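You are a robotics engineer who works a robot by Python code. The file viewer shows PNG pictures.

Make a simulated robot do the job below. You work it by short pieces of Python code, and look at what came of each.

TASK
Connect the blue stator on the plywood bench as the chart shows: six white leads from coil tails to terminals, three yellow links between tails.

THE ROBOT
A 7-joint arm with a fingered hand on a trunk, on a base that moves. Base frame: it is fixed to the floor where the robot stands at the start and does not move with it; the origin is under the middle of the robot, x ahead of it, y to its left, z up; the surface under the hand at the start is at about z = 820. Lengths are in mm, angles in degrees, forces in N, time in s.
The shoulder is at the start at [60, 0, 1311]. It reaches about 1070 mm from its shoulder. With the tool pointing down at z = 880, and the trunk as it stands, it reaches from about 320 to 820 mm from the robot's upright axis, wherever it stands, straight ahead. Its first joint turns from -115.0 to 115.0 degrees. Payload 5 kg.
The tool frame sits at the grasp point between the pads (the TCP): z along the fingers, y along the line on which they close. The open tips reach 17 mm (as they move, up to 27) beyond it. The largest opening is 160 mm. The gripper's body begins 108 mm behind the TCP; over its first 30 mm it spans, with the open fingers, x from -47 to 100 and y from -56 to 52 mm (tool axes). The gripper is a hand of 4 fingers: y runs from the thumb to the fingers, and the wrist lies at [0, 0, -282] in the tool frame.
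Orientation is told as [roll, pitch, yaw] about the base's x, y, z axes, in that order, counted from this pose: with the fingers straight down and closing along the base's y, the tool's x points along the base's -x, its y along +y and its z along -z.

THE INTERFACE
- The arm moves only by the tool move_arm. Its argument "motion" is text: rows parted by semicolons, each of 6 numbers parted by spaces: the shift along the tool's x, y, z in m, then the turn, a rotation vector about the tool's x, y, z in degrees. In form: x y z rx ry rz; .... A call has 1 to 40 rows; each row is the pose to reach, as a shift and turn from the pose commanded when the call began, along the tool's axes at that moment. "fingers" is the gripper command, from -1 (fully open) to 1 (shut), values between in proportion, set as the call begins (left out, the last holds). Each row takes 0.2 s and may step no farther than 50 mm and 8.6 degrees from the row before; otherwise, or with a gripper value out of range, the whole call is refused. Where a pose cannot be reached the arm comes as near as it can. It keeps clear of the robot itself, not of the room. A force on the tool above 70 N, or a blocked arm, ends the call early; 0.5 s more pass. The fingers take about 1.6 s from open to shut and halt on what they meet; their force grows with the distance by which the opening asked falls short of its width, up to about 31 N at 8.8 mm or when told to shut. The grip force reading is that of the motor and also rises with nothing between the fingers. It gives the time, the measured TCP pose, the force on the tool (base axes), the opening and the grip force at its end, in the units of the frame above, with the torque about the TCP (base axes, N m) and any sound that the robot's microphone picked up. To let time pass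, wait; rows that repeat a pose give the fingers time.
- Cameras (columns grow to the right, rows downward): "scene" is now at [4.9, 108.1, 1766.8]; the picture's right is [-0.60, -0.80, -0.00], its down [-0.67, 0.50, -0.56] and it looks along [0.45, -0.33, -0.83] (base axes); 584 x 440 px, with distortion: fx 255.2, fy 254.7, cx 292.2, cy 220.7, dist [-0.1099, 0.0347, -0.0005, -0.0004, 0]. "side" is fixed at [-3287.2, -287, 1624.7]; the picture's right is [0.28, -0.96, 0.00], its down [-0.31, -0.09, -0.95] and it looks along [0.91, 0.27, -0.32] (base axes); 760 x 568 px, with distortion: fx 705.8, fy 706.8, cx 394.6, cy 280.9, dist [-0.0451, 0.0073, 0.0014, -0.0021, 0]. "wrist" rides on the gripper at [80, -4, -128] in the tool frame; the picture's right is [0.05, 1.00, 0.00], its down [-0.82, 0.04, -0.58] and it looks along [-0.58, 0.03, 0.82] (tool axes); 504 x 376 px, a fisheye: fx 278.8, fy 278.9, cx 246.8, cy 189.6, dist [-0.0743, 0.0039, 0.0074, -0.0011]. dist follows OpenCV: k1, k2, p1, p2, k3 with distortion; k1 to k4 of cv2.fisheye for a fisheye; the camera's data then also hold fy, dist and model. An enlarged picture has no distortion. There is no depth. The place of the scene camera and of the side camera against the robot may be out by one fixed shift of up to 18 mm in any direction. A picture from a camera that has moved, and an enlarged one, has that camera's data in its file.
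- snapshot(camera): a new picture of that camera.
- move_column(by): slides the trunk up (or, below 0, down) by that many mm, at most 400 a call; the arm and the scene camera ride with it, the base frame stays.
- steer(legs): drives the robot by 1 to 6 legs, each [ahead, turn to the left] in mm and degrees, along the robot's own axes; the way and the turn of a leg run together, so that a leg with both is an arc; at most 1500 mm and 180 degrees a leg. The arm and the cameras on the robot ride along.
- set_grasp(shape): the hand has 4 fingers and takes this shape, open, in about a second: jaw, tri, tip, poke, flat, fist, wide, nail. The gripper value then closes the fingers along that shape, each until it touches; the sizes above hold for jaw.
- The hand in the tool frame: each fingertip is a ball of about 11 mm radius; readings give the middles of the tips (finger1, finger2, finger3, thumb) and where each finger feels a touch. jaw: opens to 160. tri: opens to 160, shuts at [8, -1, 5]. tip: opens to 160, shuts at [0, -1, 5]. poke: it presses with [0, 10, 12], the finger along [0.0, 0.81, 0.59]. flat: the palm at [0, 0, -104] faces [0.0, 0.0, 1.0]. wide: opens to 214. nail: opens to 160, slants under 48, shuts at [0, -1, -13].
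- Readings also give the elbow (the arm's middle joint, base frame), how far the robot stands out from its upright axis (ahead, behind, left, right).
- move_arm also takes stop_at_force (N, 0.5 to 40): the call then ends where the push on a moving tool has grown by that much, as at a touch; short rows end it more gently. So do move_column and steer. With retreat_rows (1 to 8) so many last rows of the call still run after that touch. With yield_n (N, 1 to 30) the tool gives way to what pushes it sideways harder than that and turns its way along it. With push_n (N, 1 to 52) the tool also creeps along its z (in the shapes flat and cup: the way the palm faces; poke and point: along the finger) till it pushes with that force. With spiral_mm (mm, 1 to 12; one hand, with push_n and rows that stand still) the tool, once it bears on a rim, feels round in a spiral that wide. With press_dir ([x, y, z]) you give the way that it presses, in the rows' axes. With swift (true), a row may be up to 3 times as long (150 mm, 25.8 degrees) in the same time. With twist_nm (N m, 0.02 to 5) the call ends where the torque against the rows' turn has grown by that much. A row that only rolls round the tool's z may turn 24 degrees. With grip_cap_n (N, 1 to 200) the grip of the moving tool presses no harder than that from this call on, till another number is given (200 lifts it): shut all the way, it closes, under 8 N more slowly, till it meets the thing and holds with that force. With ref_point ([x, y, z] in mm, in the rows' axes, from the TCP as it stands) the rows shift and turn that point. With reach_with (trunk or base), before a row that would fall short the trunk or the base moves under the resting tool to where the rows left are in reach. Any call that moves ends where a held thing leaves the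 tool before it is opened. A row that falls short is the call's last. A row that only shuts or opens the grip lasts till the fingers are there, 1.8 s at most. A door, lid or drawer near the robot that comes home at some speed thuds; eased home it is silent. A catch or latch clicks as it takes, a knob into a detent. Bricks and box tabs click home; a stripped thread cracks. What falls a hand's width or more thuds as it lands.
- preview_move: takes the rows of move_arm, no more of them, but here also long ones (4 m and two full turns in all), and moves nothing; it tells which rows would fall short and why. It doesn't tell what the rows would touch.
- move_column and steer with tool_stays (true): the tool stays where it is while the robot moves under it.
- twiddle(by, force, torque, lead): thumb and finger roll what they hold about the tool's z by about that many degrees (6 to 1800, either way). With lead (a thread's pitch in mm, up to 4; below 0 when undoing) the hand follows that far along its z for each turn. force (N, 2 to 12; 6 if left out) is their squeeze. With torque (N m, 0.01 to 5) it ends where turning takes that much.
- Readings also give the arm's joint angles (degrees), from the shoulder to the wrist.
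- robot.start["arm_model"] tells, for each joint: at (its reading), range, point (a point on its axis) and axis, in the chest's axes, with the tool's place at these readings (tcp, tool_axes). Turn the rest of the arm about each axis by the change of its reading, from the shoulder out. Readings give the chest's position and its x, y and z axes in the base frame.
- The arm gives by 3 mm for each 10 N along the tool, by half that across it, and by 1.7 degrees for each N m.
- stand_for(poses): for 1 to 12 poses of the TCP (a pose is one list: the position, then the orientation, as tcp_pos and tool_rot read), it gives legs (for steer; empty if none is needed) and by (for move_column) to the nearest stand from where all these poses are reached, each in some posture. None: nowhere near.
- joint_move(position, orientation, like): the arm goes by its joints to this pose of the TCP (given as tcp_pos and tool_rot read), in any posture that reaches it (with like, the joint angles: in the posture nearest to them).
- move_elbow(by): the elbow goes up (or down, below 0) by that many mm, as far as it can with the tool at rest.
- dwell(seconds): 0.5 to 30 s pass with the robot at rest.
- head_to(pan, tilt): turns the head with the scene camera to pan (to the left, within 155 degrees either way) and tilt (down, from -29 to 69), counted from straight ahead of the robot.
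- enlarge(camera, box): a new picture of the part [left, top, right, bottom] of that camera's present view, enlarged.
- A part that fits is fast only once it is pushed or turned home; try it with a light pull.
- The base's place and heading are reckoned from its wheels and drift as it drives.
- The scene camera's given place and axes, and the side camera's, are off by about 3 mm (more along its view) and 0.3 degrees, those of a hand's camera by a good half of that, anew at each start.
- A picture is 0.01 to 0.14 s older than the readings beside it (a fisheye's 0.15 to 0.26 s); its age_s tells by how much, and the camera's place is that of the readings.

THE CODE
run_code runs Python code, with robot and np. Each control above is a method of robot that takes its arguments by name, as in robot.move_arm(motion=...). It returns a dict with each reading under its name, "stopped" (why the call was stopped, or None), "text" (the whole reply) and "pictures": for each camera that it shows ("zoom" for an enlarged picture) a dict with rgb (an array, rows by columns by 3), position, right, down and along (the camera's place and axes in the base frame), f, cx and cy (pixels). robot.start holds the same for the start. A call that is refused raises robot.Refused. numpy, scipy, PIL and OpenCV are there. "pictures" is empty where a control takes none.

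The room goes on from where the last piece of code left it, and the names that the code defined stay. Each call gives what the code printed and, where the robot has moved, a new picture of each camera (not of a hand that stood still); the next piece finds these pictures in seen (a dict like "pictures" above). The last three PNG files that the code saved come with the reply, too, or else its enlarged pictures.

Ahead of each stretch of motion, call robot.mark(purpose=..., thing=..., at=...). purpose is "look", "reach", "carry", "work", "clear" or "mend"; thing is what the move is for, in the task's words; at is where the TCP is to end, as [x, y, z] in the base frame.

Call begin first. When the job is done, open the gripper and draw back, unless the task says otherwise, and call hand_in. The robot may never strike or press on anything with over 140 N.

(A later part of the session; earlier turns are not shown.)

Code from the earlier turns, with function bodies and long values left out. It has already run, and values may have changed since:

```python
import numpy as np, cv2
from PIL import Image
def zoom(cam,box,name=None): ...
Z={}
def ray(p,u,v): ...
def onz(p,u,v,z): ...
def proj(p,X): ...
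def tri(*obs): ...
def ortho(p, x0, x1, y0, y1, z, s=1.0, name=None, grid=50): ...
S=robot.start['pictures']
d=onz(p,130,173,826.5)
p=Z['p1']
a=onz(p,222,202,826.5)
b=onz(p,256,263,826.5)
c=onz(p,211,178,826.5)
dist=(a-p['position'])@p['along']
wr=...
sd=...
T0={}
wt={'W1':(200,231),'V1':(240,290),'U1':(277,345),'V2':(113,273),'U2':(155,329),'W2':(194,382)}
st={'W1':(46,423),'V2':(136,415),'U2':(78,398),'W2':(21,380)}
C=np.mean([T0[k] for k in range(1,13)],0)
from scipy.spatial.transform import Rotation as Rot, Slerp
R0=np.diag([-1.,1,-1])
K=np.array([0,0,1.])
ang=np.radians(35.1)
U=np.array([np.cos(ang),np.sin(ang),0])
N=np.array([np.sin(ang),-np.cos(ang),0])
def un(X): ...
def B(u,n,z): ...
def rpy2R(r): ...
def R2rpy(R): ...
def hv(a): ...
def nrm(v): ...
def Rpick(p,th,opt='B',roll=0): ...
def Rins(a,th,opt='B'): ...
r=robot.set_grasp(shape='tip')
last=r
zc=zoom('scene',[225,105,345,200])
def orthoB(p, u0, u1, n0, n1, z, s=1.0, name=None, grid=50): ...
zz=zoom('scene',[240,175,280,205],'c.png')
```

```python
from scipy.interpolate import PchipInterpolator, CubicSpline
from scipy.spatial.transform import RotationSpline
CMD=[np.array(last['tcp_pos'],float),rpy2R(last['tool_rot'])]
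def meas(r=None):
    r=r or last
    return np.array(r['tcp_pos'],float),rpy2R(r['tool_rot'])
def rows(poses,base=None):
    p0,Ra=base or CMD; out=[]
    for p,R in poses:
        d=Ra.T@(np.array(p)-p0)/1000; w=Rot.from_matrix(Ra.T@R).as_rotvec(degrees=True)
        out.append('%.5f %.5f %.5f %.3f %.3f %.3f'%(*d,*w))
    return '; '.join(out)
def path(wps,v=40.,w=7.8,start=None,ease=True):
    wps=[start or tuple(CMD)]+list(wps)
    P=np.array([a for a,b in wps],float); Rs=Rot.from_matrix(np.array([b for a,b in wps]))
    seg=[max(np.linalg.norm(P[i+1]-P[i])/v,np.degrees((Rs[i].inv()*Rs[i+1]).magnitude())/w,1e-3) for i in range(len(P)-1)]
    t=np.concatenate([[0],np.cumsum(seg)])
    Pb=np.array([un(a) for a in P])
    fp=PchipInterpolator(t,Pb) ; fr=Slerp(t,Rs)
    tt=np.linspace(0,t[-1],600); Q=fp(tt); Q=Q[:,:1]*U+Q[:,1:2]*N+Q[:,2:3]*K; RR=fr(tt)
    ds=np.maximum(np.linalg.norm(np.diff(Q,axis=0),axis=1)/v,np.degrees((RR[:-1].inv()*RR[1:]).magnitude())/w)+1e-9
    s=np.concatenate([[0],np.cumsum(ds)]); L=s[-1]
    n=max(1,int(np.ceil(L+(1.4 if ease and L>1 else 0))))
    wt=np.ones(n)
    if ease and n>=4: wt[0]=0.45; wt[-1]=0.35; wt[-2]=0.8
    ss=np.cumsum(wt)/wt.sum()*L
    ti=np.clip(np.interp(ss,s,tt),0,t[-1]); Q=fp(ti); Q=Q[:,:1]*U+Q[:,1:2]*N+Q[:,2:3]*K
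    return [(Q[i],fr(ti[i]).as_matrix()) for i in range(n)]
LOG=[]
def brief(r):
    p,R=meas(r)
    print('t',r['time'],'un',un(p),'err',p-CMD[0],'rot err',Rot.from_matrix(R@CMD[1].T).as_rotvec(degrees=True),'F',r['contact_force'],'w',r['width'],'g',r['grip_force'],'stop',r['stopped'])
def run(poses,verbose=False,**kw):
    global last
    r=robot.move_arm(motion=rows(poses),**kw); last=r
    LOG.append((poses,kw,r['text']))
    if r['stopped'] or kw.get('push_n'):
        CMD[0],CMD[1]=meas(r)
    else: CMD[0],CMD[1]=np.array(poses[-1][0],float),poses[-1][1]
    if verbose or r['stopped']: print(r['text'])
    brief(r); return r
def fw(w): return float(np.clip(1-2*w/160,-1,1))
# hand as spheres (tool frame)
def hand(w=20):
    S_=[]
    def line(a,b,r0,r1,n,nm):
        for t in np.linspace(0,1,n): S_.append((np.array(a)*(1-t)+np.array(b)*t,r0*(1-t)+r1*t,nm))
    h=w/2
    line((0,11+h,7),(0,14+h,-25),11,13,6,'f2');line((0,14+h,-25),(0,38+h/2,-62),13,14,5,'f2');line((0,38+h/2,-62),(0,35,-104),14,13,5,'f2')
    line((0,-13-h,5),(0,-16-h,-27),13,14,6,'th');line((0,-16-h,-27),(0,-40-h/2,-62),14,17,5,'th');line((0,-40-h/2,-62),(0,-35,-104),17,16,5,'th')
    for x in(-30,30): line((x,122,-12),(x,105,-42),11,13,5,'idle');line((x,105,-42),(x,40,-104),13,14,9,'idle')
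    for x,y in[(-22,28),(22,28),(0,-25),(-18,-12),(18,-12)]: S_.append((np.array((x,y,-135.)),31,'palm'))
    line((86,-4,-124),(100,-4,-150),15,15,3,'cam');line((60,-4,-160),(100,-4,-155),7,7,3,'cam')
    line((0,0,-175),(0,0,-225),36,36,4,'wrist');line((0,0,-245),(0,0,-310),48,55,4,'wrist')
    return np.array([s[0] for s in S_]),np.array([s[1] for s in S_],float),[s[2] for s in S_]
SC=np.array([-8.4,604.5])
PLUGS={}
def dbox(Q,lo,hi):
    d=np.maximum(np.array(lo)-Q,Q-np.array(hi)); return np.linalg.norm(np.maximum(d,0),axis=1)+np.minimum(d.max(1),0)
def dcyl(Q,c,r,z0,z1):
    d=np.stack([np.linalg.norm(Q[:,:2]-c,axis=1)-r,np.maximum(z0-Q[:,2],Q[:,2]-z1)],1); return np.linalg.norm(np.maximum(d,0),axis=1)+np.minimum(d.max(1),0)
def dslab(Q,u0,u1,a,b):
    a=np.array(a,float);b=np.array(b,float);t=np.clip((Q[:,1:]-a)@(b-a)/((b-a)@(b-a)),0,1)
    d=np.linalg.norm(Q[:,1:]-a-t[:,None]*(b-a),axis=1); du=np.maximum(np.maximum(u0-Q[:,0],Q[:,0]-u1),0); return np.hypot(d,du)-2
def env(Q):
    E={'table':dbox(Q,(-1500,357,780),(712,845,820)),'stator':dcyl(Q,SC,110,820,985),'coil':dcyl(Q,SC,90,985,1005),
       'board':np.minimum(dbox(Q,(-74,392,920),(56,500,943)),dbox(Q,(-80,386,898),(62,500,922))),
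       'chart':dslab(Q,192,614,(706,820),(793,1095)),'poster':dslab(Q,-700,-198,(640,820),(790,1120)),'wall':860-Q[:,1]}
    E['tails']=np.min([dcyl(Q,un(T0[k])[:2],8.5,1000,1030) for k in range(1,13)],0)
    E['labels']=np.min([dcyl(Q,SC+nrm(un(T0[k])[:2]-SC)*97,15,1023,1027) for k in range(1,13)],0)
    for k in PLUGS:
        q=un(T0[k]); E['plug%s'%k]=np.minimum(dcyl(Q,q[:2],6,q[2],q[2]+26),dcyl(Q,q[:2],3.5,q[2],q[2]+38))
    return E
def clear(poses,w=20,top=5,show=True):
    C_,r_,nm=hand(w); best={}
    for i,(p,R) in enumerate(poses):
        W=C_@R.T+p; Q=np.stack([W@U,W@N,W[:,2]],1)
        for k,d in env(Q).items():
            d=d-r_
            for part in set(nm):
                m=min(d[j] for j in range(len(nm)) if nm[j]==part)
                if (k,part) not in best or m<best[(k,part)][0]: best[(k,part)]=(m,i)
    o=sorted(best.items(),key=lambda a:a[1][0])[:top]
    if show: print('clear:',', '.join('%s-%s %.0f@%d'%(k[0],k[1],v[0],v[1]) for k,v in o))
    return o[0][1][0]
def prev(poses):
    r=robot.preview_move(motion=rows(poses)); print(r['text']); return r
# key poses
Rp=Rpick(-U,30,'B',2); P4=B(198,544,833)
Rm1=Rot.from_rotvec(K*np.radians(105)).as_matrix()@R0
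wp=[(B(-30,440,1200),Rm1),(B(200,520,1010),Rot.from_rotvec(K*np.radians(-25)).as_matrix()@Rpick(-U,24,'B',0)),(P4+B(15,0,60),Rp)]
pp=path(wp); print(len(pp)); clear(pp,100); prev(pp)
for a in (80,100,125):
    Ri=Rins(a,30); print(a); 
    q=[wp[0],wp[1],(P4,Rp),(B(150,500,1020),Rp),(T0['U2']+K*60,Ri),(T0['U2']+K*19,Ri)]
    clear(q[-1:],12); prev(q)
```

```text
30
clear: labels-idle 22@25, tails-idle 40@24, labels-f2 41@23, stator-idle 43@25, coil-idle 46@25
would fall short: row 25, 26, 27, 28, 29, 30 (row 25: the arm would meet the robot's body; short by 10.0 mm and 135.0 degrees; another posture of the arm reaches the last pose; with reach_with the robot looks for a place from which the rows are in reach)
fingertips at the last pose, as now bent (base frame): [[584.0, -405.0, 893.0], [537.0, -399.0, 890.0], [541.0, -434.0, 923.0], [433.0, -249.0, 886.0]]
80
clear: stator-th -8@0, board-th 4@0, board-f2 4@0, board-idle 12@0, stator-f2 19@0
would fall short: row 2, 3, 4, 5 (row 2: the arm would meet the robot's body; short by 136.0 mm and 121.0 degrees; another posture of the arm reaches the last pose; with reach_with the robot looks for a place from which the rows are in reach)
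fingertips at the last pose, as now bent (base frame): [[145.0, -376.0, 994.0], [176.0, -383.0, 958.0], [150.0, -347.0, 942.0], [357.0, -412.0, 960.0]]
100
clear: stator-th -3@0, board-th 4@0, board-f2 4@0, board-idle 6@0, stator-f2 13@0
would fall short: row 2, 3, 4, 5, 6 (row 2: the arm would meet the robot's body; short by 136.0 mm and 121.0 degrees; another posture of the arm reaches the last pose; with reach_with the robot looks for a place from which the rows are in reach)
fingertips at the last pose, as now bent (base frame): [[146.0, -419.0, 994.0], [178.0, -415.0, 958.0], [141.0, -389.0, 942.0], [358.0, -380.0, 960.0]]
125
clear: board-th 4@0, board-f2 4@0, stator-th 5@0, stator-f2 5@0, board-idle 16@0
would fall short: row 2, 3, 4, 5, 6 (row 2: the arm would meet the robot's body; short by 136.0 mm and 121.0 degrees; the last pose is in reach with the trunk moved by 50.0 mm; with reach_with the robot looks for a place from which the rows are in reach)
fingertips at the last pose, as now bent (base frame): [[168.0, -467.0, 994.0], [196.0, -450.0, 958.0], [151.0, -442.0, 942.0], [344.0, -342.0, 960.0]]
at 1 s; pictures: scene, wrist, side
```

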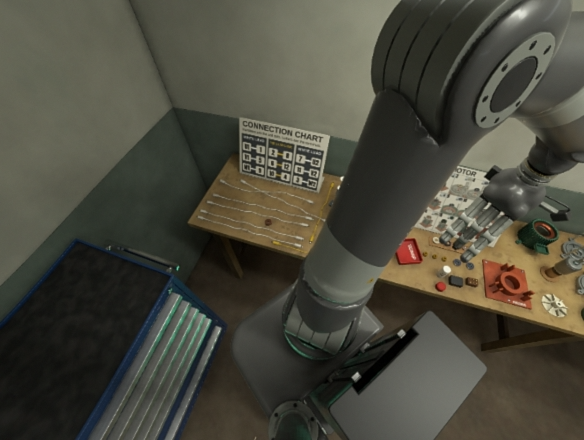

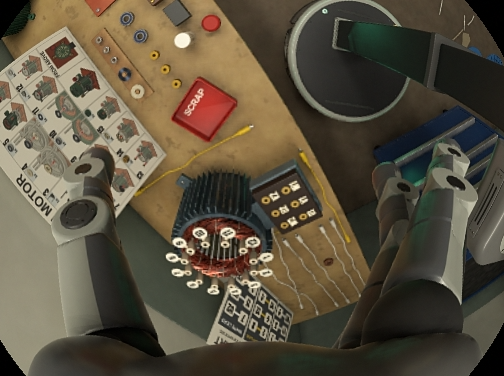

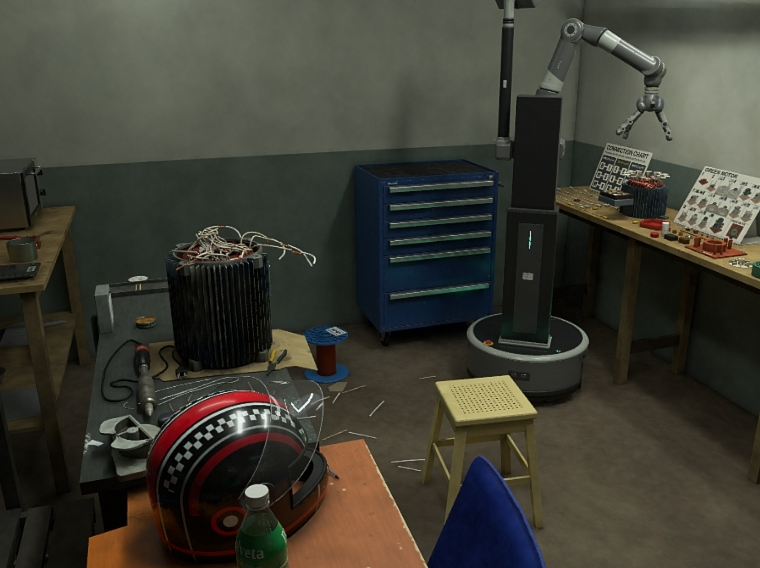

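```python
def rows(poses,base=None):
    p0,Ra=base or CMD; out=[]; wp_=np.zeros(3)
    for p,R in poses:
        d=Ra.T@(np.array(p)-p0)/1000; w=Rot.from_matrix(Ra.T@R).as_rotvec(degrees=True)
        m=np.linalg.norm(w)
        if m>1e-6:
            w2=w/m*(m-360)
            if np.linalg.norm(w2-wp_)<np.linalg.norm(w-wp_): w=w2
        wp_=w
        out.append('%.5f %.5f %.5f %.3f %.3f %.3f'%(*d,*w))
    return '; '.join(out)
AM=robot.start['arm_model']; Q0=np.array(AM['at']); AX=np.array([nrm(a) for a in AM['axis']]); PT=np.array(AM['point']); RG=np.array(AM['range'])
def fk(q,chest=None):
    R=np.eye(3); t=np.zeros(3); ax=[];pt=[]
    for i in range(7):
        a=R@AX[i]; p=R@PT[i]+t; ax.append(a); pt.append(p)
        Ri=Rot.from_rotvec(a*np.radians(q[i]-Q0[i])).as_matrix(); R=Ri@R; t=Ri@(t-p)+p
    c=np.array(last['chest position']) if chest is None else chest
    return R@np.array(AM['tcp'])+t+c, R@np.array(AM['tool_axes']).T, np.array(ax), np.array(pt)+c
def ik(q,p,R,chest=None):
    q=np.array(q,float)
    for it in range(60):
        a,Ra,ax,pt=fk(q,chest); e=np.concatenate([(p-a)/300,Rot.from_matrix(R@Ra.T).as_rotvec()])
        J=np.concatenate([np.cross(ax,a-pt)/300,ax],1).T
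        dq=J.T@np.linalg.solve(J@J.T+1e-4*np.eye(6),e); dq*=min(1,0.2/np.abs(dq).max()) if np.abs(dq).max()>0 else 1
        q+=np.degrees(dq)
        if np.linalg.norm(e)<1e-4: break
    return q,np.linalg.norm(e)
def simq(poses,q=None,every=5):
    q=np.array(last['joint angles']) if q is None else q
    for i,(p,R) in enumerate(poses):
        q,e=ik(q,p,R)
        if i%every==0 or i==len(poses)-1: print(i,q,'elbow',un(fk(q)[3][3]),'wrist',un(fk(q)[3][5]),'E%.3f'%e if e>1e-3 else '')
    return q
prev(pp); q=simq(pp)
for a in (110,125,140):
    Ri=Rins(a,30); print(a); 
    qq=pp+path([(B(170,500,1000),Rp),(T0['U2']+K*60,Ri),(T0['U2']+K*19,Ri)],start=pp[-1],v=100,w=20,ease=False)
    print(len(qq)); clear(qq[-1:],12); prev(qq[-40:]); simq(qq[30:],q,20)
```

```text
every row is in reach
fingertips at the last pose, as now bent (base frame): [[584.0, -405.0, 893.0], [537.0, -399.0, 890.0], [541.0, -434.0, 923.0], [433.0, -249.0, 886.0]]
0 [ 61.6  12.3 -41.3 109.3 -11.   72.7 139.7] elbow [   9.7  141.9 1681.9] wrist [-273.1  372.4 1530. ] 
5 [ 56.    6.  -33.5 116.4 -15.1  68.9 118. ] elbow [  25.4  106.9 1691.6] wrist [-184.4  395.  1521. ] 
10 [ 50.3   4.6 -25.6 120.9 -15.1  64.5  95.4] elbow [  37.   101.6 1693.1] wrist [ -92.3  421.2 1500. ] 
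15 [ 43.7  10.2 -16.8 119.3 -16.3  63.4  74.4] elbow [  57.9  139.9 1684.4] wrist [  15.5  467.4 1467.5] 
20 [ 34.7  27.4  -6.7 107.9 -24.5  67.6  60. ] elbow [ 117.6  235.3 1635.9] wrist [ 179.7  534.7 1385.6] 
25 [ 28.3  47.9  -0.9  92.9 -36.8  69.6  41.9] elbow [ 188.6  314.5 1540.5] wrist [ 308.4  566.7 1260.9] 
29 [ 21.4  61.6  -3.   88.9 -47.2  57.6  42.1] elbow [ 245.2  334.7 1459.4] wrist [ 353.9  535.5 1136.8] 
110
39
clear: stator-th 0@0, board-th 4@0, board-f2 4@0, board-idle 9@0, stator-f2 10@0
would fall short: row 36, 37, 38, 39 (row 36: joint 4 at its end (1 is at the shoulder); short by 8.0 mm and 5.0 degrees; the last pose is in reach with the trunk moved by 50.0 mm; with reach_with the robot looks for a place from which the rows are in reach)
fingertips at the last pose, as now bent (base frame): [[153.0, -439.0, 994.0], [183.0, -429.0, 958.0], [142.0, -411.0, 942.0], [354.0, -364.0, 960.0]]
0 [ 21.5  48.6  -3.4 101.5 -47.5  57.8  41.2] elbow [ 220.8  299.2 1536.9] wrist [ 327.9  504.3 1216.5] 
8 [ 20.3  66.5 -23.1 148.   48.3 -93.6 154.3] elbow [ 245.6  346.8 1431.5] wrist [  55.1  237.9 1102.8] 
125
38
clear: board-th 4@0, board-f2 5@0, stator-th 5@0, stator-f2 5@0, board-idle 16@0
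would fall short: row 36, 37, 38 (row 36: joint 4 at its end (1 is at the shoulder); short by 22.0 mm and 18.0 degrees; the last pose is in reach with the trunk moved by 50.0 mm; with reach_with the robot looks for a place from which the rows are in reach)
fingertips at the last pose, as now bent (base frame): [[168.0, -467.0, 994.0], [196.0, -450.0, 958.0], [151.0, -442.0, 942.0], [344.0, -342.0, 960.0]]
0 [ 21.5  47.7  -3.5 102.2 -47.6  57.9  41.1] elbow [ 218.9  296.5 1541.3] wrist [ 326.2  502.4 1221.5] 
7 [  56.6   61.5  -10.5  148.1   25.1 -109.7  130.1] elbow [  31.1  392.2 1460.8] wrist [  -8.   229.4 1102.9] 
140
38
clear: stator-f2 1@0, board-th 4@0, board-f2 4@0, stator-th 10@0, board-idle 25@0
would fall short: row 37 (row 37: joint 4 at its end (1 is at the shoulder); short by 16.0 mm and 21.0 degrees; another posture of the arm reaches the last pose; with reach_with the robot looks for a place from which the rows are in reach)
fingertips at the last pose, as now bent (base frame): [[191.0, -489.0, 994.0], [213.0, -466.0, 958.0], [168.0, -470.0, 942.0], [328.0, -324.0, 960.0]]
0 [ 21.5  48.5  -3.4 101.5 -47.5  57.9  41.2] elbow [ 220.7  298.9 1537.3] wrist [ 328.1  504.2 1217.2] 
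7 [ 84.8  58.1  -0.5 144.3 -11.9 -91.9 101.6] elbow [-125.5  336.7 1481.5] wrist [ -71.2  237.6 1102.9]
at 1 s; pictures: scene, wrist, side
```

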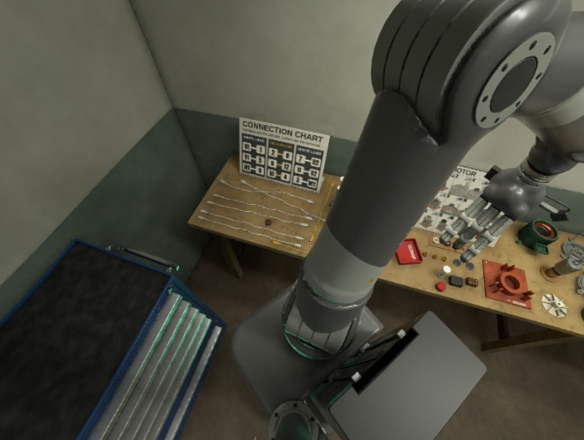

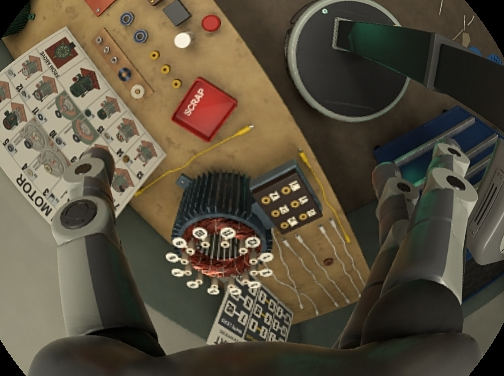

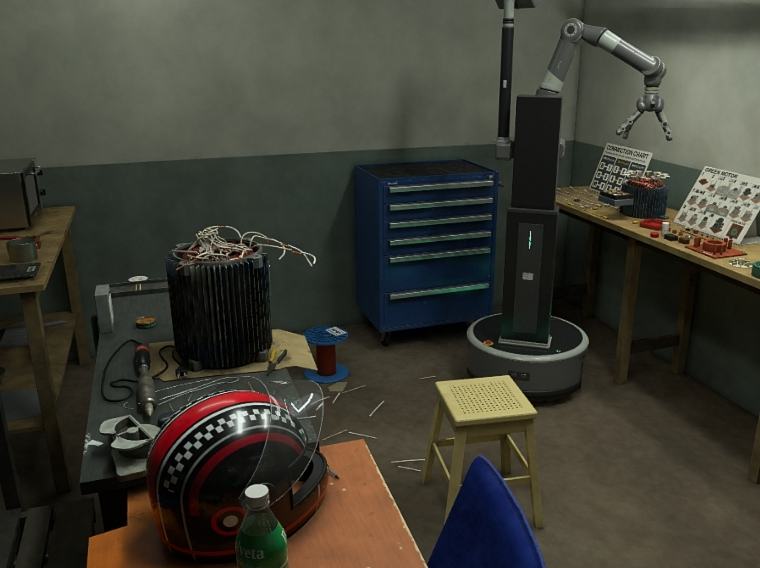

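```python
def P6(p,R): return [round(float(x),1) for x in list(p)+list(R2rpy(R))]
key=[(P4,Rp),(T0['U2']+K*19,Rins(125,30)),(T0['V1']+K*19,Rins(100,30)),(T0['W2']+K*19,Rins(110,30)),(T0['W1']+K*19,Rins(160,30)),
 (T0[12]+K*19,Rins(140,30)),(T0[1]+K*19,Rins(110,30)),(T0[9]+K*19,Rins(215,30)),(T0[3]+K*19,Rins(50,30)),(T0[5]+K*19,Rins(165,30)),
 (B(216,640,833),Rpick(-U,30,'A',2)),(B(-153,465,833),Rpick(-N,20,'B',0))]
print(robot.stand_for(poses=[P6(*k) for k in key])['text'])
for sh in [(49,34,1311),(49,34,1381),(49,-16,1381),(49,-26,1341),(0,-20,1381)]:
    print(sh,[int(np.linalg.norm(un(p-282*R[:,2])-sh)) for p,R in key])
```

```text
legs: None
by: None
(49, 34, 1311) [624, 290, 274, 294, 370, 324, 291, 705, 562, 477, 726, 603]
(49, 34, 1381) [654, 344, 331, 347, 413, 356, 327, 721, 582, 500, 751, 631]
(49, -16, 1381) [693, 375, 359, 379, 439, 395, 368, 762, 624, 543, 792, 674]
(49, -26, 1341) [684, 353, 336, 358, 421, 386, 358, 762, 622, 540, 787, 667]
(0, -20, 1381) [718, 373, 371, 390, 417, 384, 378, 743, 649, 534, 816, 664]
at 1 s; pictures: scene, wrist, side
```

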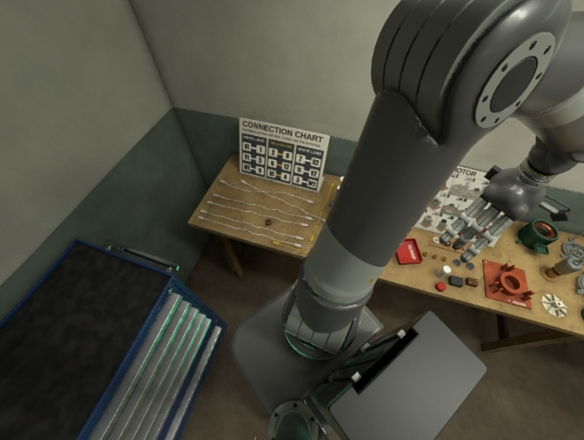

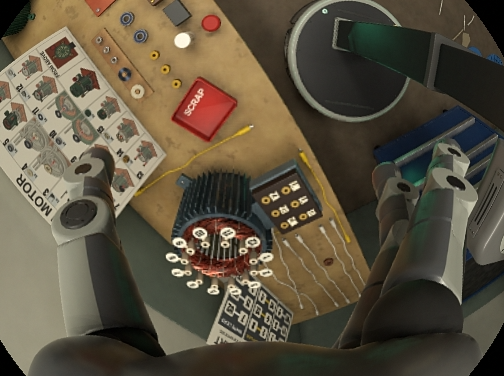

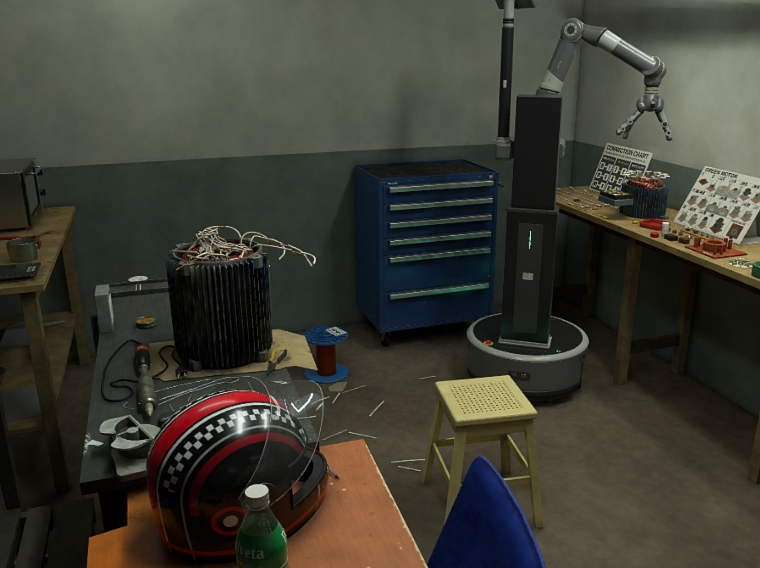

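```python
names=['pick4','U2','V1','W2','W1','12','1','9','3','5','pick6A','YR']
for nme,k in zip(names,key):
    r=robot.stand_for(poses=[P6(*k)]); print(nme,P6(*k),r['text'].replace('\n',' '))
for sub in ([0,1,2,3,4],[0,1,2,3,4,5,6],[0,1,2,3,4,5,6,7,8,9],[0,1,3,4,5,7,8,9,11]):
    print(sub,robot.stand_for(poses=[P6(*key[i]) for i in sub])['text'].replace('\n',' '))
```

```text
pick4 [474.8, -331.2, 833.0, 2.3, -30.0, -146.1] legs: [] by: 0.0
U2 [265.3, -392.2, 962.0, 0.0, 60.0, 125.0] legs: [[-75.0, 0.0]] by: 0.0
V1 [239.8, -355.6, 962.0, 0.0, 60.0, 100.0] legs: [[-75.0, 0.0]] by: 0.0
W2 [298.0, -369.3, 962.0, -0.0, 60.0, 110.0] legs: [[0.0, -90.0], [-75.0, 0.0], [0.0, 90.0]] by: 0.0
W1 [207.4, -378.5, 962.0, 0.0, 60.0, 160.0] legs: [] by: 0.0
12 [287.9, -454.2, 1047.6, 0.0, 60.0, 140.0] legs: [] by: 0.0
1 [312.7, -433.2, 1048.6, -0.0, 60.0, 110.0] legs: [[-75.0, 0.0]] by: 0.0
9 [294.2, -554.3, 1049.4, 0.0, 60.0, -145.0] legs: [[0.0, -90.0], [75.0, 0.0], [0.0, 90.0]] by: 0.0
3 [387.8, -444.9, 1048.1, 0.0, 60.0, 50.0] legs: [] by: 0.0
5 [409.3, -510.9, 1049.1, 0.0, 60.0, 165.0] legs: [] by: 0.0
pick6A [544.7, -399.4, 833.0, 2.3, 30.0, 36.3] legs: [[0.0, -45.0], [106.1, 0.0], [0.0, 45.0]] by: 0.0
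YR [142.2, -468.4, 833.0, -0.0, -20.0, 125.1] legs: [] by: 0.0
[0, 1, 2, 3, 4] legs: [[0.0, -90.0], [-75.0, 0.0], [0.0, 90.0]] by: 0.0
[0, 1, 2, 3, 4, 5, 6] legs: [[0.0, -90.0], [-75.0, 0.0], [0.0, 90.0]] by: 0.0
[0, 1, 2, 3, 4, 5, 6, 7, 8, 9] legs: [[-75.0, 0.0]] by: 0.0
[0, 1, 3, 4, 5, 7, 8, 9, 11] legs: [[0.0, 15.0]] by: 0.0
at 1 s; pictures: scene, wrist, side
```

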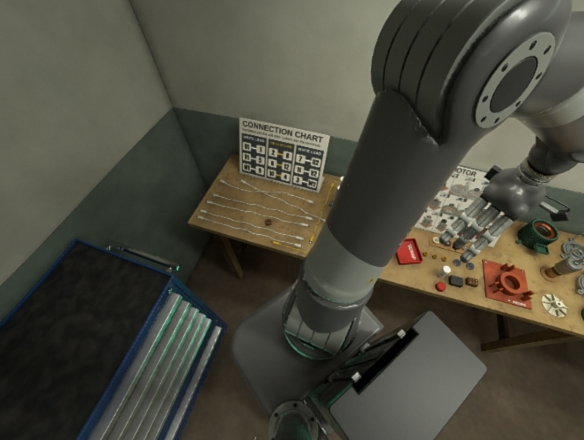

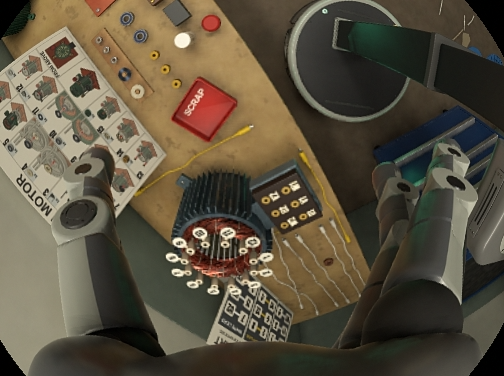

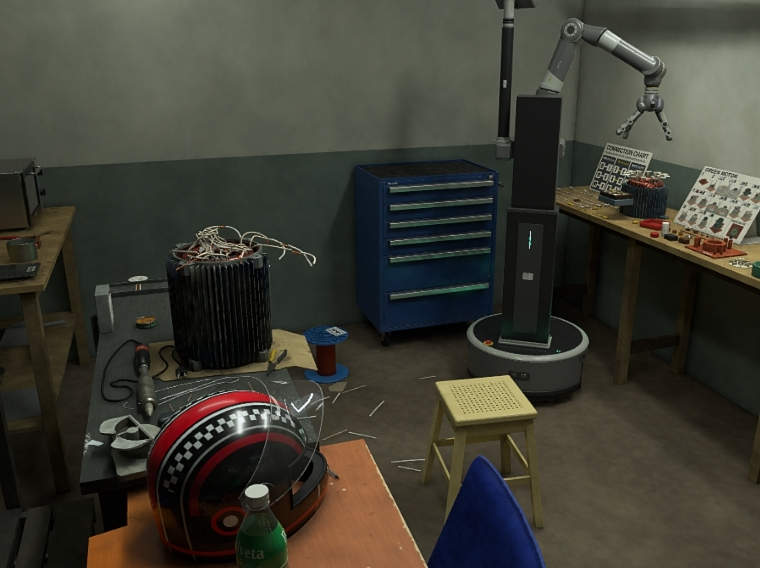

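```python
robot.mark(purpose='reach',thing='first white lead',at=[float(x) for x in P4])
last=robot.move_column(by=65,tool_stays=True); print(last['text'])
CMD[0],CMD[1]=meas()
pp=path(wp); print(len(pp)); prev(pp)
pc=path(wp,v=100,w=20,ease=False)
for a in (125,):
    Ri=Rins(a,30); print(a); 
    qq=pc+path([(P4,Rp),(B(170,500,1000),Rp),(T0['U2']+K*60,Ri),(T0['U2']+K*15,Ri)],start=pp[-1],v=60,w=12,ease=False)
    print(len(qq)); prev(qq)
```

```text
time: 2.4
tcp_pos: [-16.7, -464.8, 1248.0]
tool_rot: [0.1, 0.0, 0.0]
contact_force: [0.1, 0.5, -0.5]
torque: [0.04, -0.01, -0.01]
width: 159.9
grip_force: 0.1
shape: tip
fingertips: [[30.3, 122.2, -11.4], [0.5, 90.4, 5.7], [-29.5, 121.6, -12.5], [0.6, -92.8, 4.2]]
joint angles: [64.5, 18.6, -40.2, 113.0, -2.1, 62.7, 140.9]
elbow: [99.7, -145.6, 1733.2]
trunk travel left (down, up): [-985.0, 5.0]
robot x, y, heading: [-1.0, 2.4, -0.1]
stands out: [302.0, 302.0, 345.0, 574.0]
chest position: [-1.0, 0.0, 1375.3]
chest axes: [[1.0, 0.0, 0.0001], [0.0, 1.0, 0.0001], [-0.0001, -0.0001, 1.0]]
head pan, tilt: [-36.7, 56.2]
30
every row is in reach
fingertips at the last pose, as now bent (base frame): [[584.0, -405.0, 893.0], [537.0, -399.0, 891.0], [541.0, -434.0, 923.0], [433.0, -249.0, 886.0]]
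125
26
every row is in reach
fingertips at the last pose, as now bent (base frame): [[168.0, -467.0, 990.0], [195.0, -449.0, 955.0], [151.0, -443.0, 938.0], [344.0, -343.0, 956.0]]
at 2 s; pictures: scene, wrist, side
```

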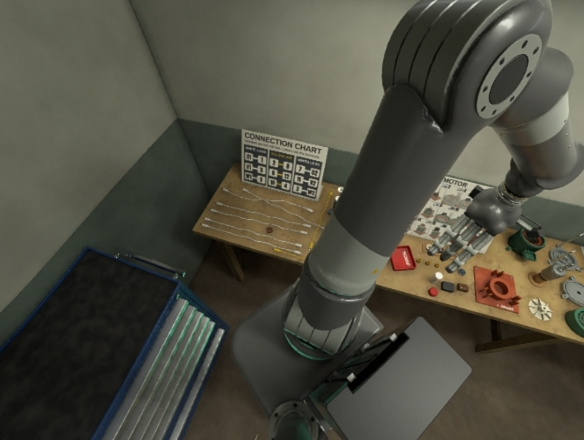

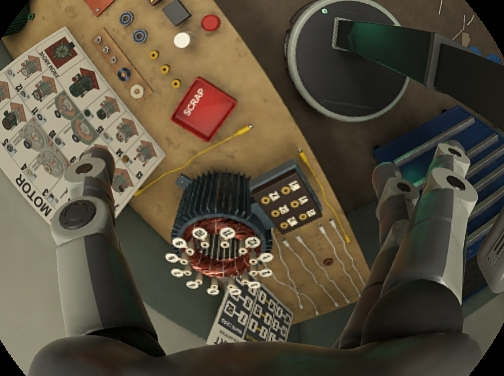

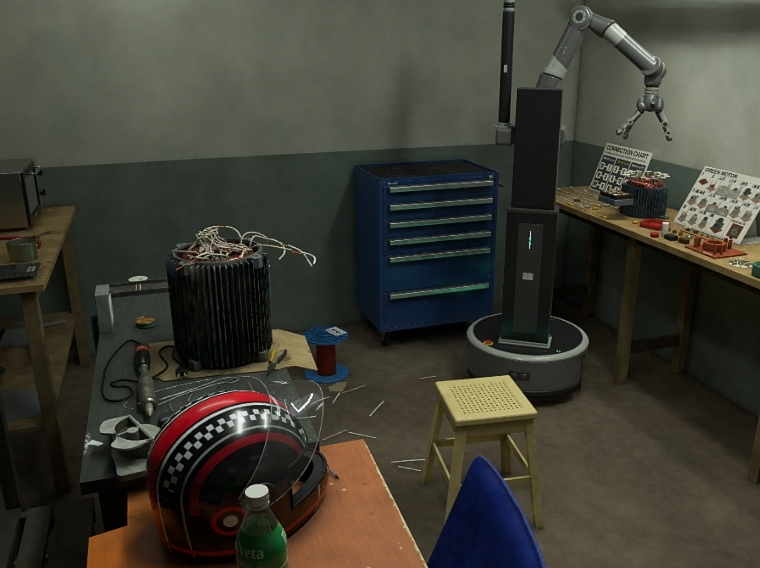

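```python
Rw=Rot.from_rotvec(K*np.radians(-8)).as_matrix()@Rpick(-U,10,'B',0)
pp=path([(B(-40,455,1205),Rm1),(B(175,540,1100),Rw)],v=45,w=8.2)
clear(pp,160); 
r=run(pp)
print(r['joint angles'],r['chest position'])
W1pic=robot.snapshot(camera='wrist')['pictures']['wrist']
def zat(cam,X,half,name=None,pic=None):
    pic=pic or robot.snapshot(camera=cam)['pictures'][cam]
    q=proj(pic,X)[0]; h,w=pic['rgb'].shape[:2]
    hw=half; hh=half*(h/w if cam!='wrist' else 1)
    return zoom(cam,[max(0,q[0]-hw),max(0,q[1]-hh),min(w,q[0]+hw),min(h,q[1]+hh)],name)
Z['ring2']=zat('wrist',C,85,'a.png',W1pic)
Z['term2']=zat('wrist',(T0['V1']+T0['U2'])/2,55,'b.png',W1pic)
```

```text
clear: labels-f2 74@24, tails-f2 83@23, labels-idle 87@25, tails-idle 94@24, coil-f2 101@24
t 8.1 un [ 176.1  541.6 1098.7] err [ 1.8 -0.7 -1.3] rot err [-0.1  0.2  0.3] F [-1.0, 0.3, -0.1] w 159.9 g 0.1 stop None
[40.7, 37.6, 6.1, 104.0, -32.1, 52.2, 26.9] [-0.8, -0.1, 1375.3]
at 8 s; pictures: scene, wrist, side, a.png, b.png
```

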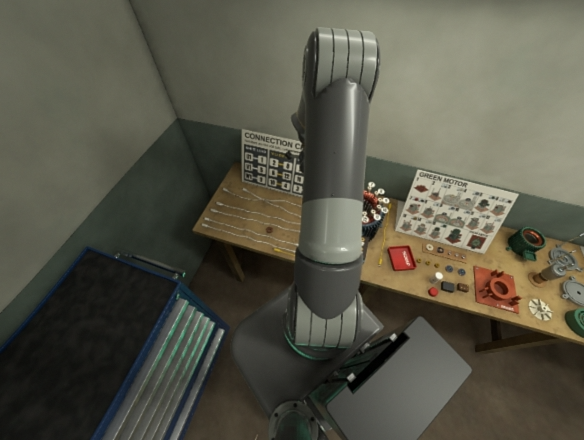

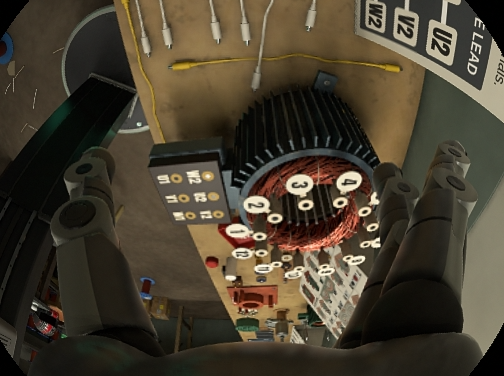

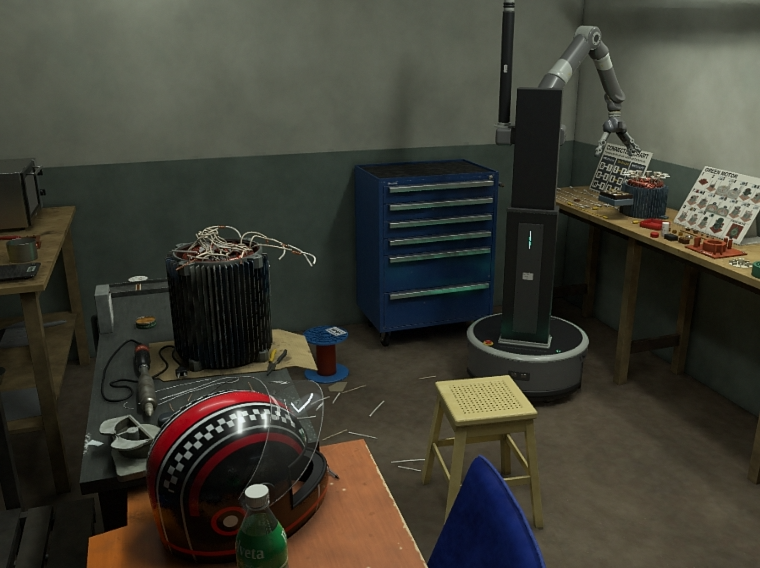

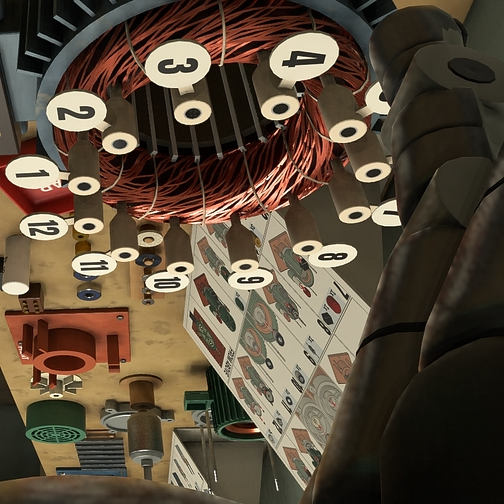

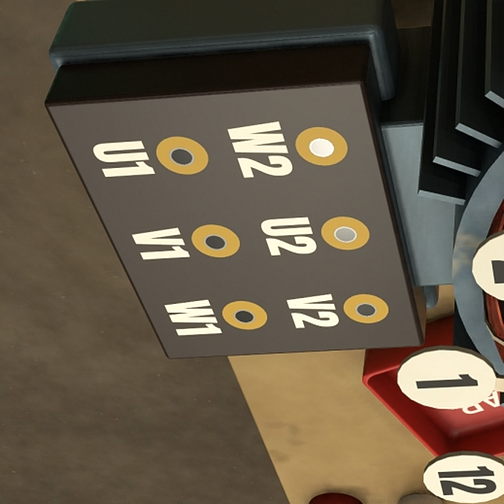

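```python
from scipy import ndimage as ndi
def hole(p,u,v,r=10,show=False):
    g=p['rgb'].astype(float).mean(2); u=int(round(u));v=int(round(v))
    s=g[v-r:v+r+1,u-r:u+r+1]; s=cv2.resize(s,None,fx=4,fy=4,interpolation=cv2.INTER_CUBIC)
    c=4*r+2; lo=s[c-6:c+6,c-6:c+6].min(); hi=np.percentile(s,85)
    L,n=ndi.label(s<(lo+hi)/2); yy,xx=np.unravel_index(np.argmin(s[c-6:c+6,c-6:c+6]),(12,12))
    m=L==L[c-6+yy,c-6+xx]; y,x=ndi.center_of_mass(m)
    return u-r+(x+0.5)/4-0.5, v-r+(y+0.5)/4-0.5
def gold(p,u,v,r=35):
    a=p['rgb'].astype(float); u=int(round(u));v=int(round(v))
    s=a[max(0,v-r):v+r+1,max(0,u-r):u+r+1]; g=s[...,0]-s[...,2]; g=ndi.gaussian_filter(g,0.7)
    m=ndi.binary_fill_holes(g>(np.percentile(g,95)+np.percentile(g,20))/2); L,n=ndi.label(m); m=L==L[v-max(0,v-r),u-max(0,u-r)]
    y,x=ndi.center_of_mass(m); return max(0,u-r)+x,max(0,v-r)+y
r2={1:(86,185),2:(120,143),3:(192,112),4:(281,110),5:(348,131),6:(372,172),7:(354,213),8:(307,247),9:(244,265),10:(180,268),11:(125,254),12:(89,226)}
t2={'U1':(182,156),'V1':(215,242),'W1':(245,316),'W2':(321,147),'U2':(345,234),'V2':(366,309)}
OBS=[]
for k in range(1,13):
    a=hole(Z['w_ring'],*wr[k],r=11); b=hole(Z['ring2'],*r2[k],r=9)
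    OBS+= [(k,Z['w_ring'],*a),(k,Z['ring2'],*b)]
    X,e=tri((Z['w_ring'],*a),(Z['ring2'],*b)); print(k,un(X),e, np.array(a)-wr[k],np.array(b)-r2[k]); T0[k]=X
for k in t2:
    a=gold(Z['w_term'],*wt[k],r=22); b=gold(Z['term2'],*t2[k],r=30)
    OBS+= [(k,Z['w_term'],*a),(k,Z['term2'],*b)]
    X,e=tri((Z['w_term'],*a),(Z['term2'],*b)); print(k,un(X),e,np.array(a)-wt[k],np.array(b)-t2[k]); T0[k]=X
Z['pl2']=zoom('wrist',[130,0,330,110],'a.png')
orthoB(Z['pl2'],80,260,360,680,826,3,'b.png',20)
print(Z['term2']['position'],W1pic['position'],last['tcp_pos'])
```

```text
1 [  13.4  541.6 1024.9] [0.2, 0.2] [-0.3  6.7] [-2.3  1.1]
2 [  45.8  559.9 1025. ] [0.05, 0.05] [-2.4  0.6] [-0.6  0.7]
3 [  64.5  592.  1024.9] [0.17, 0.17] [-1.   0.3] [0.4 1.1]
4 [  64.8  629.4 1024.7] [0.06, 0.06] [0.2 0.6] [-0.8 -1.7]
5 [  46.5  662.  1024.6] [0.21, 0.21] [-1.4  1.2] [-0.1  0.8]
6 [  14.5  681.  1024.7] [0.49, 0.49] [-1.5  0. ] [1.1 0.7]
7 [ -22.7  681.4 1024.7] [0.74, 0.74] [-0.8  0.3] [1.1 2. ]
8 [ -54.9  663.  1024.8] [0.91, 0.91] [0.1 0.5] [0.4 1.1]
9 [ -73.7  630.8 1024.8] [0.95, 0.95] [0.8 0.7] [0.9 1.5]
10 [ -74.   593.4 1024.9] [0.88, 0.88] [-1.2 -0.1] [0.3 0.8]
11 [ -55.6  561.  1025. ] [0.72, 0.72] [-0.4 -0.5] [-0.4  0.9]
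12 [ -23.6  542.  1025. ] [0.47, 0.47] [-0.4  0.9] [-0.6  0.2]
U1 [ 34.4 430.5 939. ] [0.59, 0.59] [-0.7 -0.1] [-0.1 -1. ]
V1 [ -5.7 430.9 938.8] [0.85, 0.85] [-1.  -0.3] [ 0.2 -1.5]
W1 [-45.9 431.2 938.7] [1.12, 1.12] [-1.  -0.5] [-0.7 -1.3]
W2 [ 34.8 475.4 938.8] [0.44, 0.44] [-0.4 -0.4] [ 0.  -1.2]
U2 [ -5.4 475.8 938.7] [0.72, 0.72] [-0.6  0.2] [-0.2 -1.2]
V2 [-45.5 476.2 938.6] [1.03, 1.03] [-0.6 -0.3] [-0.5 -0.8]
[ 545.4 -290.  1210.1] [ 545.4 -290.  1210.1] [455.5, -341.9, 1098.7]
at 8 s; pictures: a.png, b.png
```

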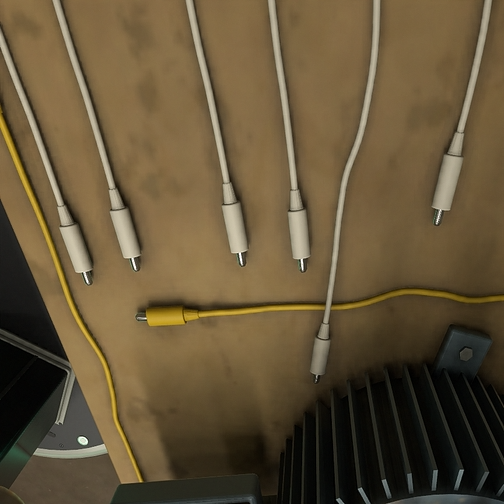

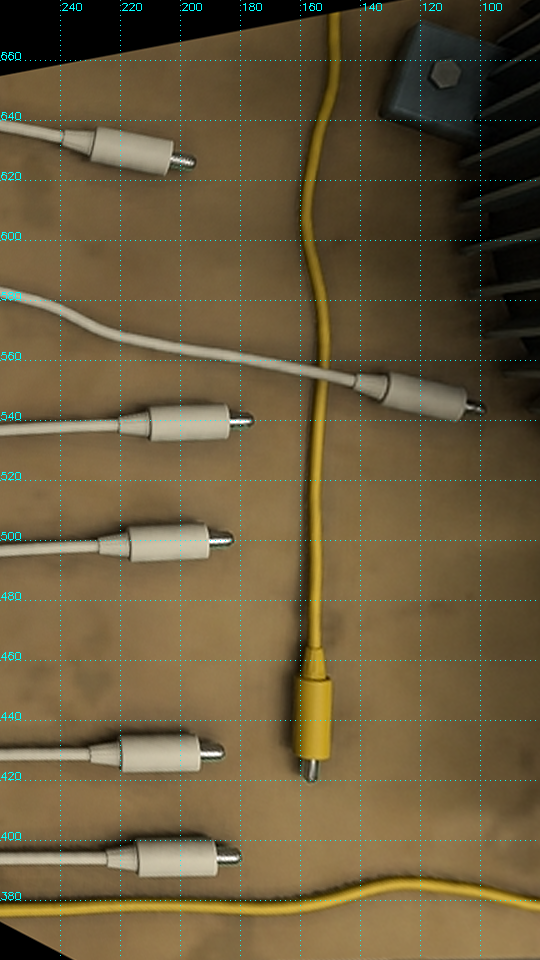

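```python
def tcp_for(G,R,tipz=6.0):
    # TCP so that the middle between the two tip centres is at G
    return np.array(G)-R@np.array([0,-1.0,tipz])
Rp=Rpick(-U,30,'B',1.5)
G=B(201.5,539.3,820+12.5)
pp=path([(tcp_for(G+B(12,0,110),Rp),Rpick(-U,26,'B',1)),(tcp_for(G+K*25,Rp),Rp)],v=35)
clear(pp,60)
r=run(pp,fingers=fw(22),verbose=True)
Z['g1']=zoom('wrist',[187,130,307,250],'a.png')
Z['g1s']=zat('side',G,40,'b.png')
```

```text
clear: table-th 24@8, table-f2 27@8, table-idle 30@8, chart-idle 41@8, labels-idle 69@2
time: 10.3
tcp_pos: [477.4, -325.4, 861.2]
tool_rot: [1.9, -30.1, -145.9]
contact_force: [0.5, -0.1, 0.5]
torque: [0.02, -0.02, -0.04]
width: 38.6
grip_force: 0.0
shape: tip
fingertips: [[29.8, 120.9, -11.0], [-0.1, 23.5, 6.3], [-30.2, 121.2, -11.4], [-0.3, -38.2, 4.3]]
joint angles: [20.3, 73.9, -5.4, 81.7, -43.9, 51.8, 44.8]
elbow: [415.9, -136.7, 1445.1]
joints allow a turn about the tool's z of: [190.0, -220.0]
trunk travel left (down, up): [-985.0, 5.0]
robot x, y, heading: [-1.0, 2.4, -0.1]
stands out: [651.0, 302.0, 345.0, 453.0]
chest position: [-1.0, 0.0, 1374.8]
chest axes: [[1.0, 0.0, 0.0001], [0.0, 1.0, 0.0001], [-0.0001, -0.0001, 1.0]]
head pan, tilt: [-36.7, 56.2]
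t 10.3 un [203.5 540.7 861.2] err [-0.5 -1.1 -1.5] rot err [-0.2  0.  -0. ] F [0.5, -0.1, 0.5] w 38.6 g 0.0 stop None
at 11 s; pictures: scene, wrist, side, a.png, b.png
```

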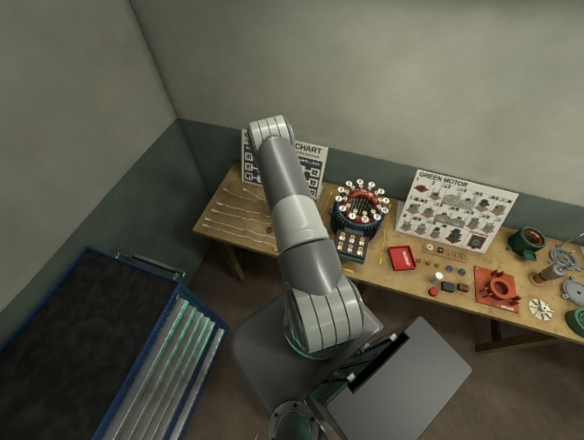

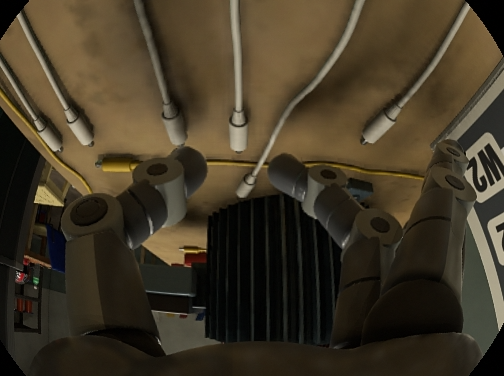

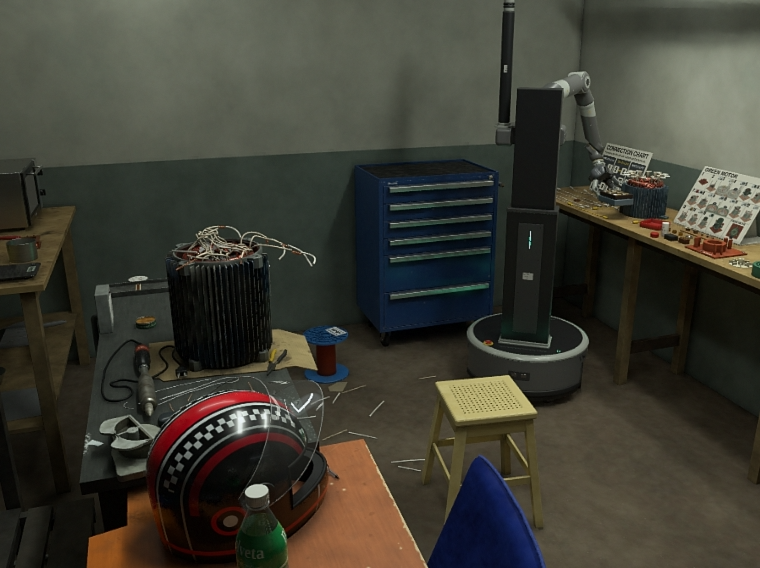

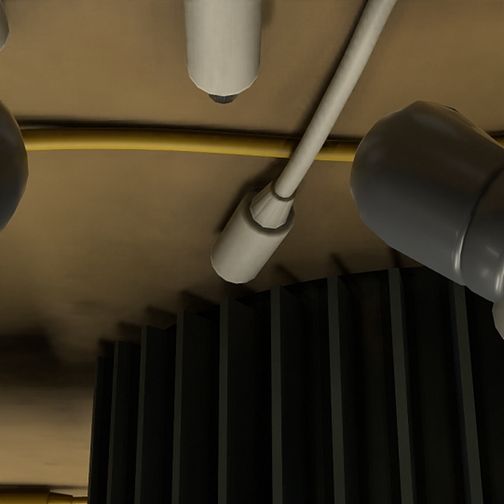

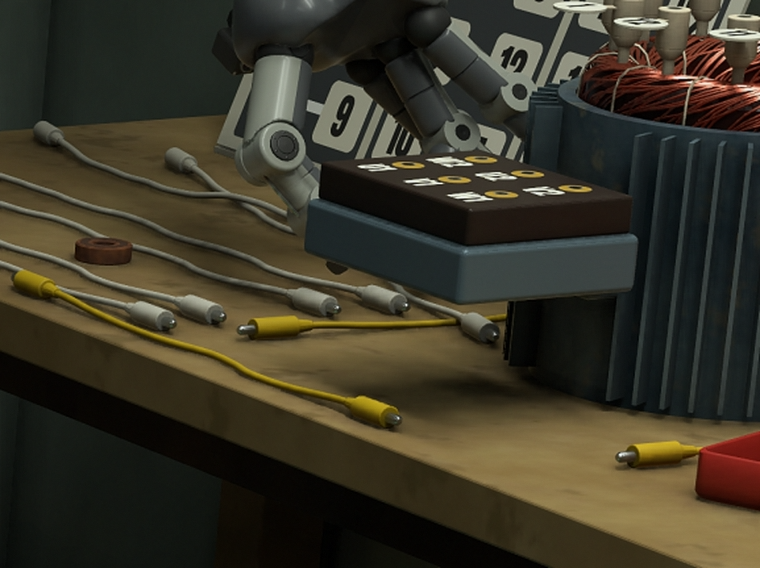

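```python
s=robot.snapshot(camera='wrist'); print(s['text']); print(s.keys())
pw=s['pictures']['wrist']
Z['h1']=zoom('wrist',[40,100,260,320],'a.png')
Z['h2']=zoom('wrist',[240,100,460,320],'b.png')
print(pw['position'])
```

```text
taken
dict_keys(['stopped', 'text', 'taken', 'pictures'])
[ 583.3 -244.4  930.5]
at 11 s; pictures: a.png, b.png
```

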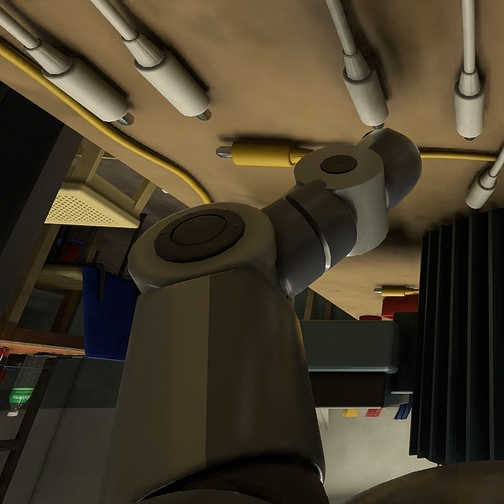

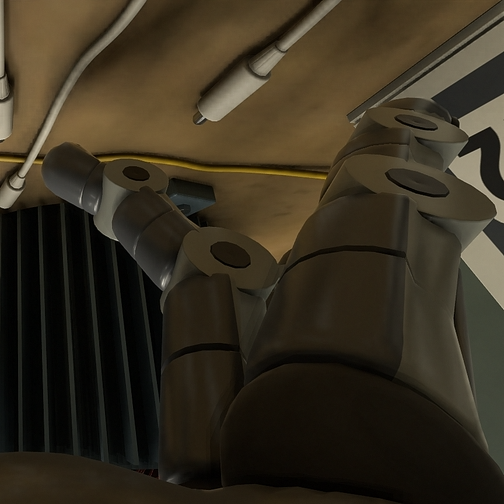

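```python
p_,R_=meas()
def totool(X,r=None):
    p,R=meas(r); return (np.array(X)-p)@R
def onplane(pic,u,v,P0,n):
    o,d=ray(pic,u,v); return o+d*((P0-o)@n)/(d@n)
def toolx(pic,u,v,x,r=None):
    p,R=meas(r); return totool(onplane(pic,u,v,p+R[:,0]*x,R[:,0]),r)
print('cam in tool',totool(pw['position']),pw['along']@R_,pw['right']@R_)
print('thumb ball',toolx(Z['h1'],388,160,0),'thumb DIP',toolx(Z['h1'],338,164,12),'thumb PIP',toolx(Z['h1'],199,231,14))
print('f2 ball',toolx(Z['h2'],72,172,0),'DIP',toolx(Z['h2'],136,174,11),'PIP',toolx(Z['h2'],230,254,12))
print('f1 DIP',toolx(Z['h2'],416,122,41),'PIP',toolx(Z['h2'],417,183,42))
zz=zoom('wrist',[160,135,320,225]); im=zz['rgb'].copy()
for t,rad in ((last['fingertips'][1],11),(last['fingertips'][3],12)):
    X=p_+R_@np.array(t); q=proj(zz,X)[0]; rr=rad*zz['f']/((X-zz['position'])@zz['along'])
    cv2.circle(im,(int(q[0]),int(q[1])),int(rr),(0,255,0),1)
Image.fromarray(im).save('a.png')
Z['g2']=zoom('wrist',[208,95,268,155],'b.png')
```

```text
cam in tool [  80.4   -3.5 -126.9] [-0.6  0.   0.8] [0.1 1.  0. ]
thumb ball [  0.  -33.9   7.8] thumb DIP [ 12.  -43.8 -16. ] thumb PIP [ 14.  -65.7 -51.3]
f2 ball [ 0.  23.5  5. ] DIP [ 11.   41.  -12.6] PIP [ 12.   55.  -50.8]
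f1 DIP [ 41.  101.4 -30.7] PIP [ 42.   74.6 -62.5]
at 11 s; pictures: a.png, b.png
```

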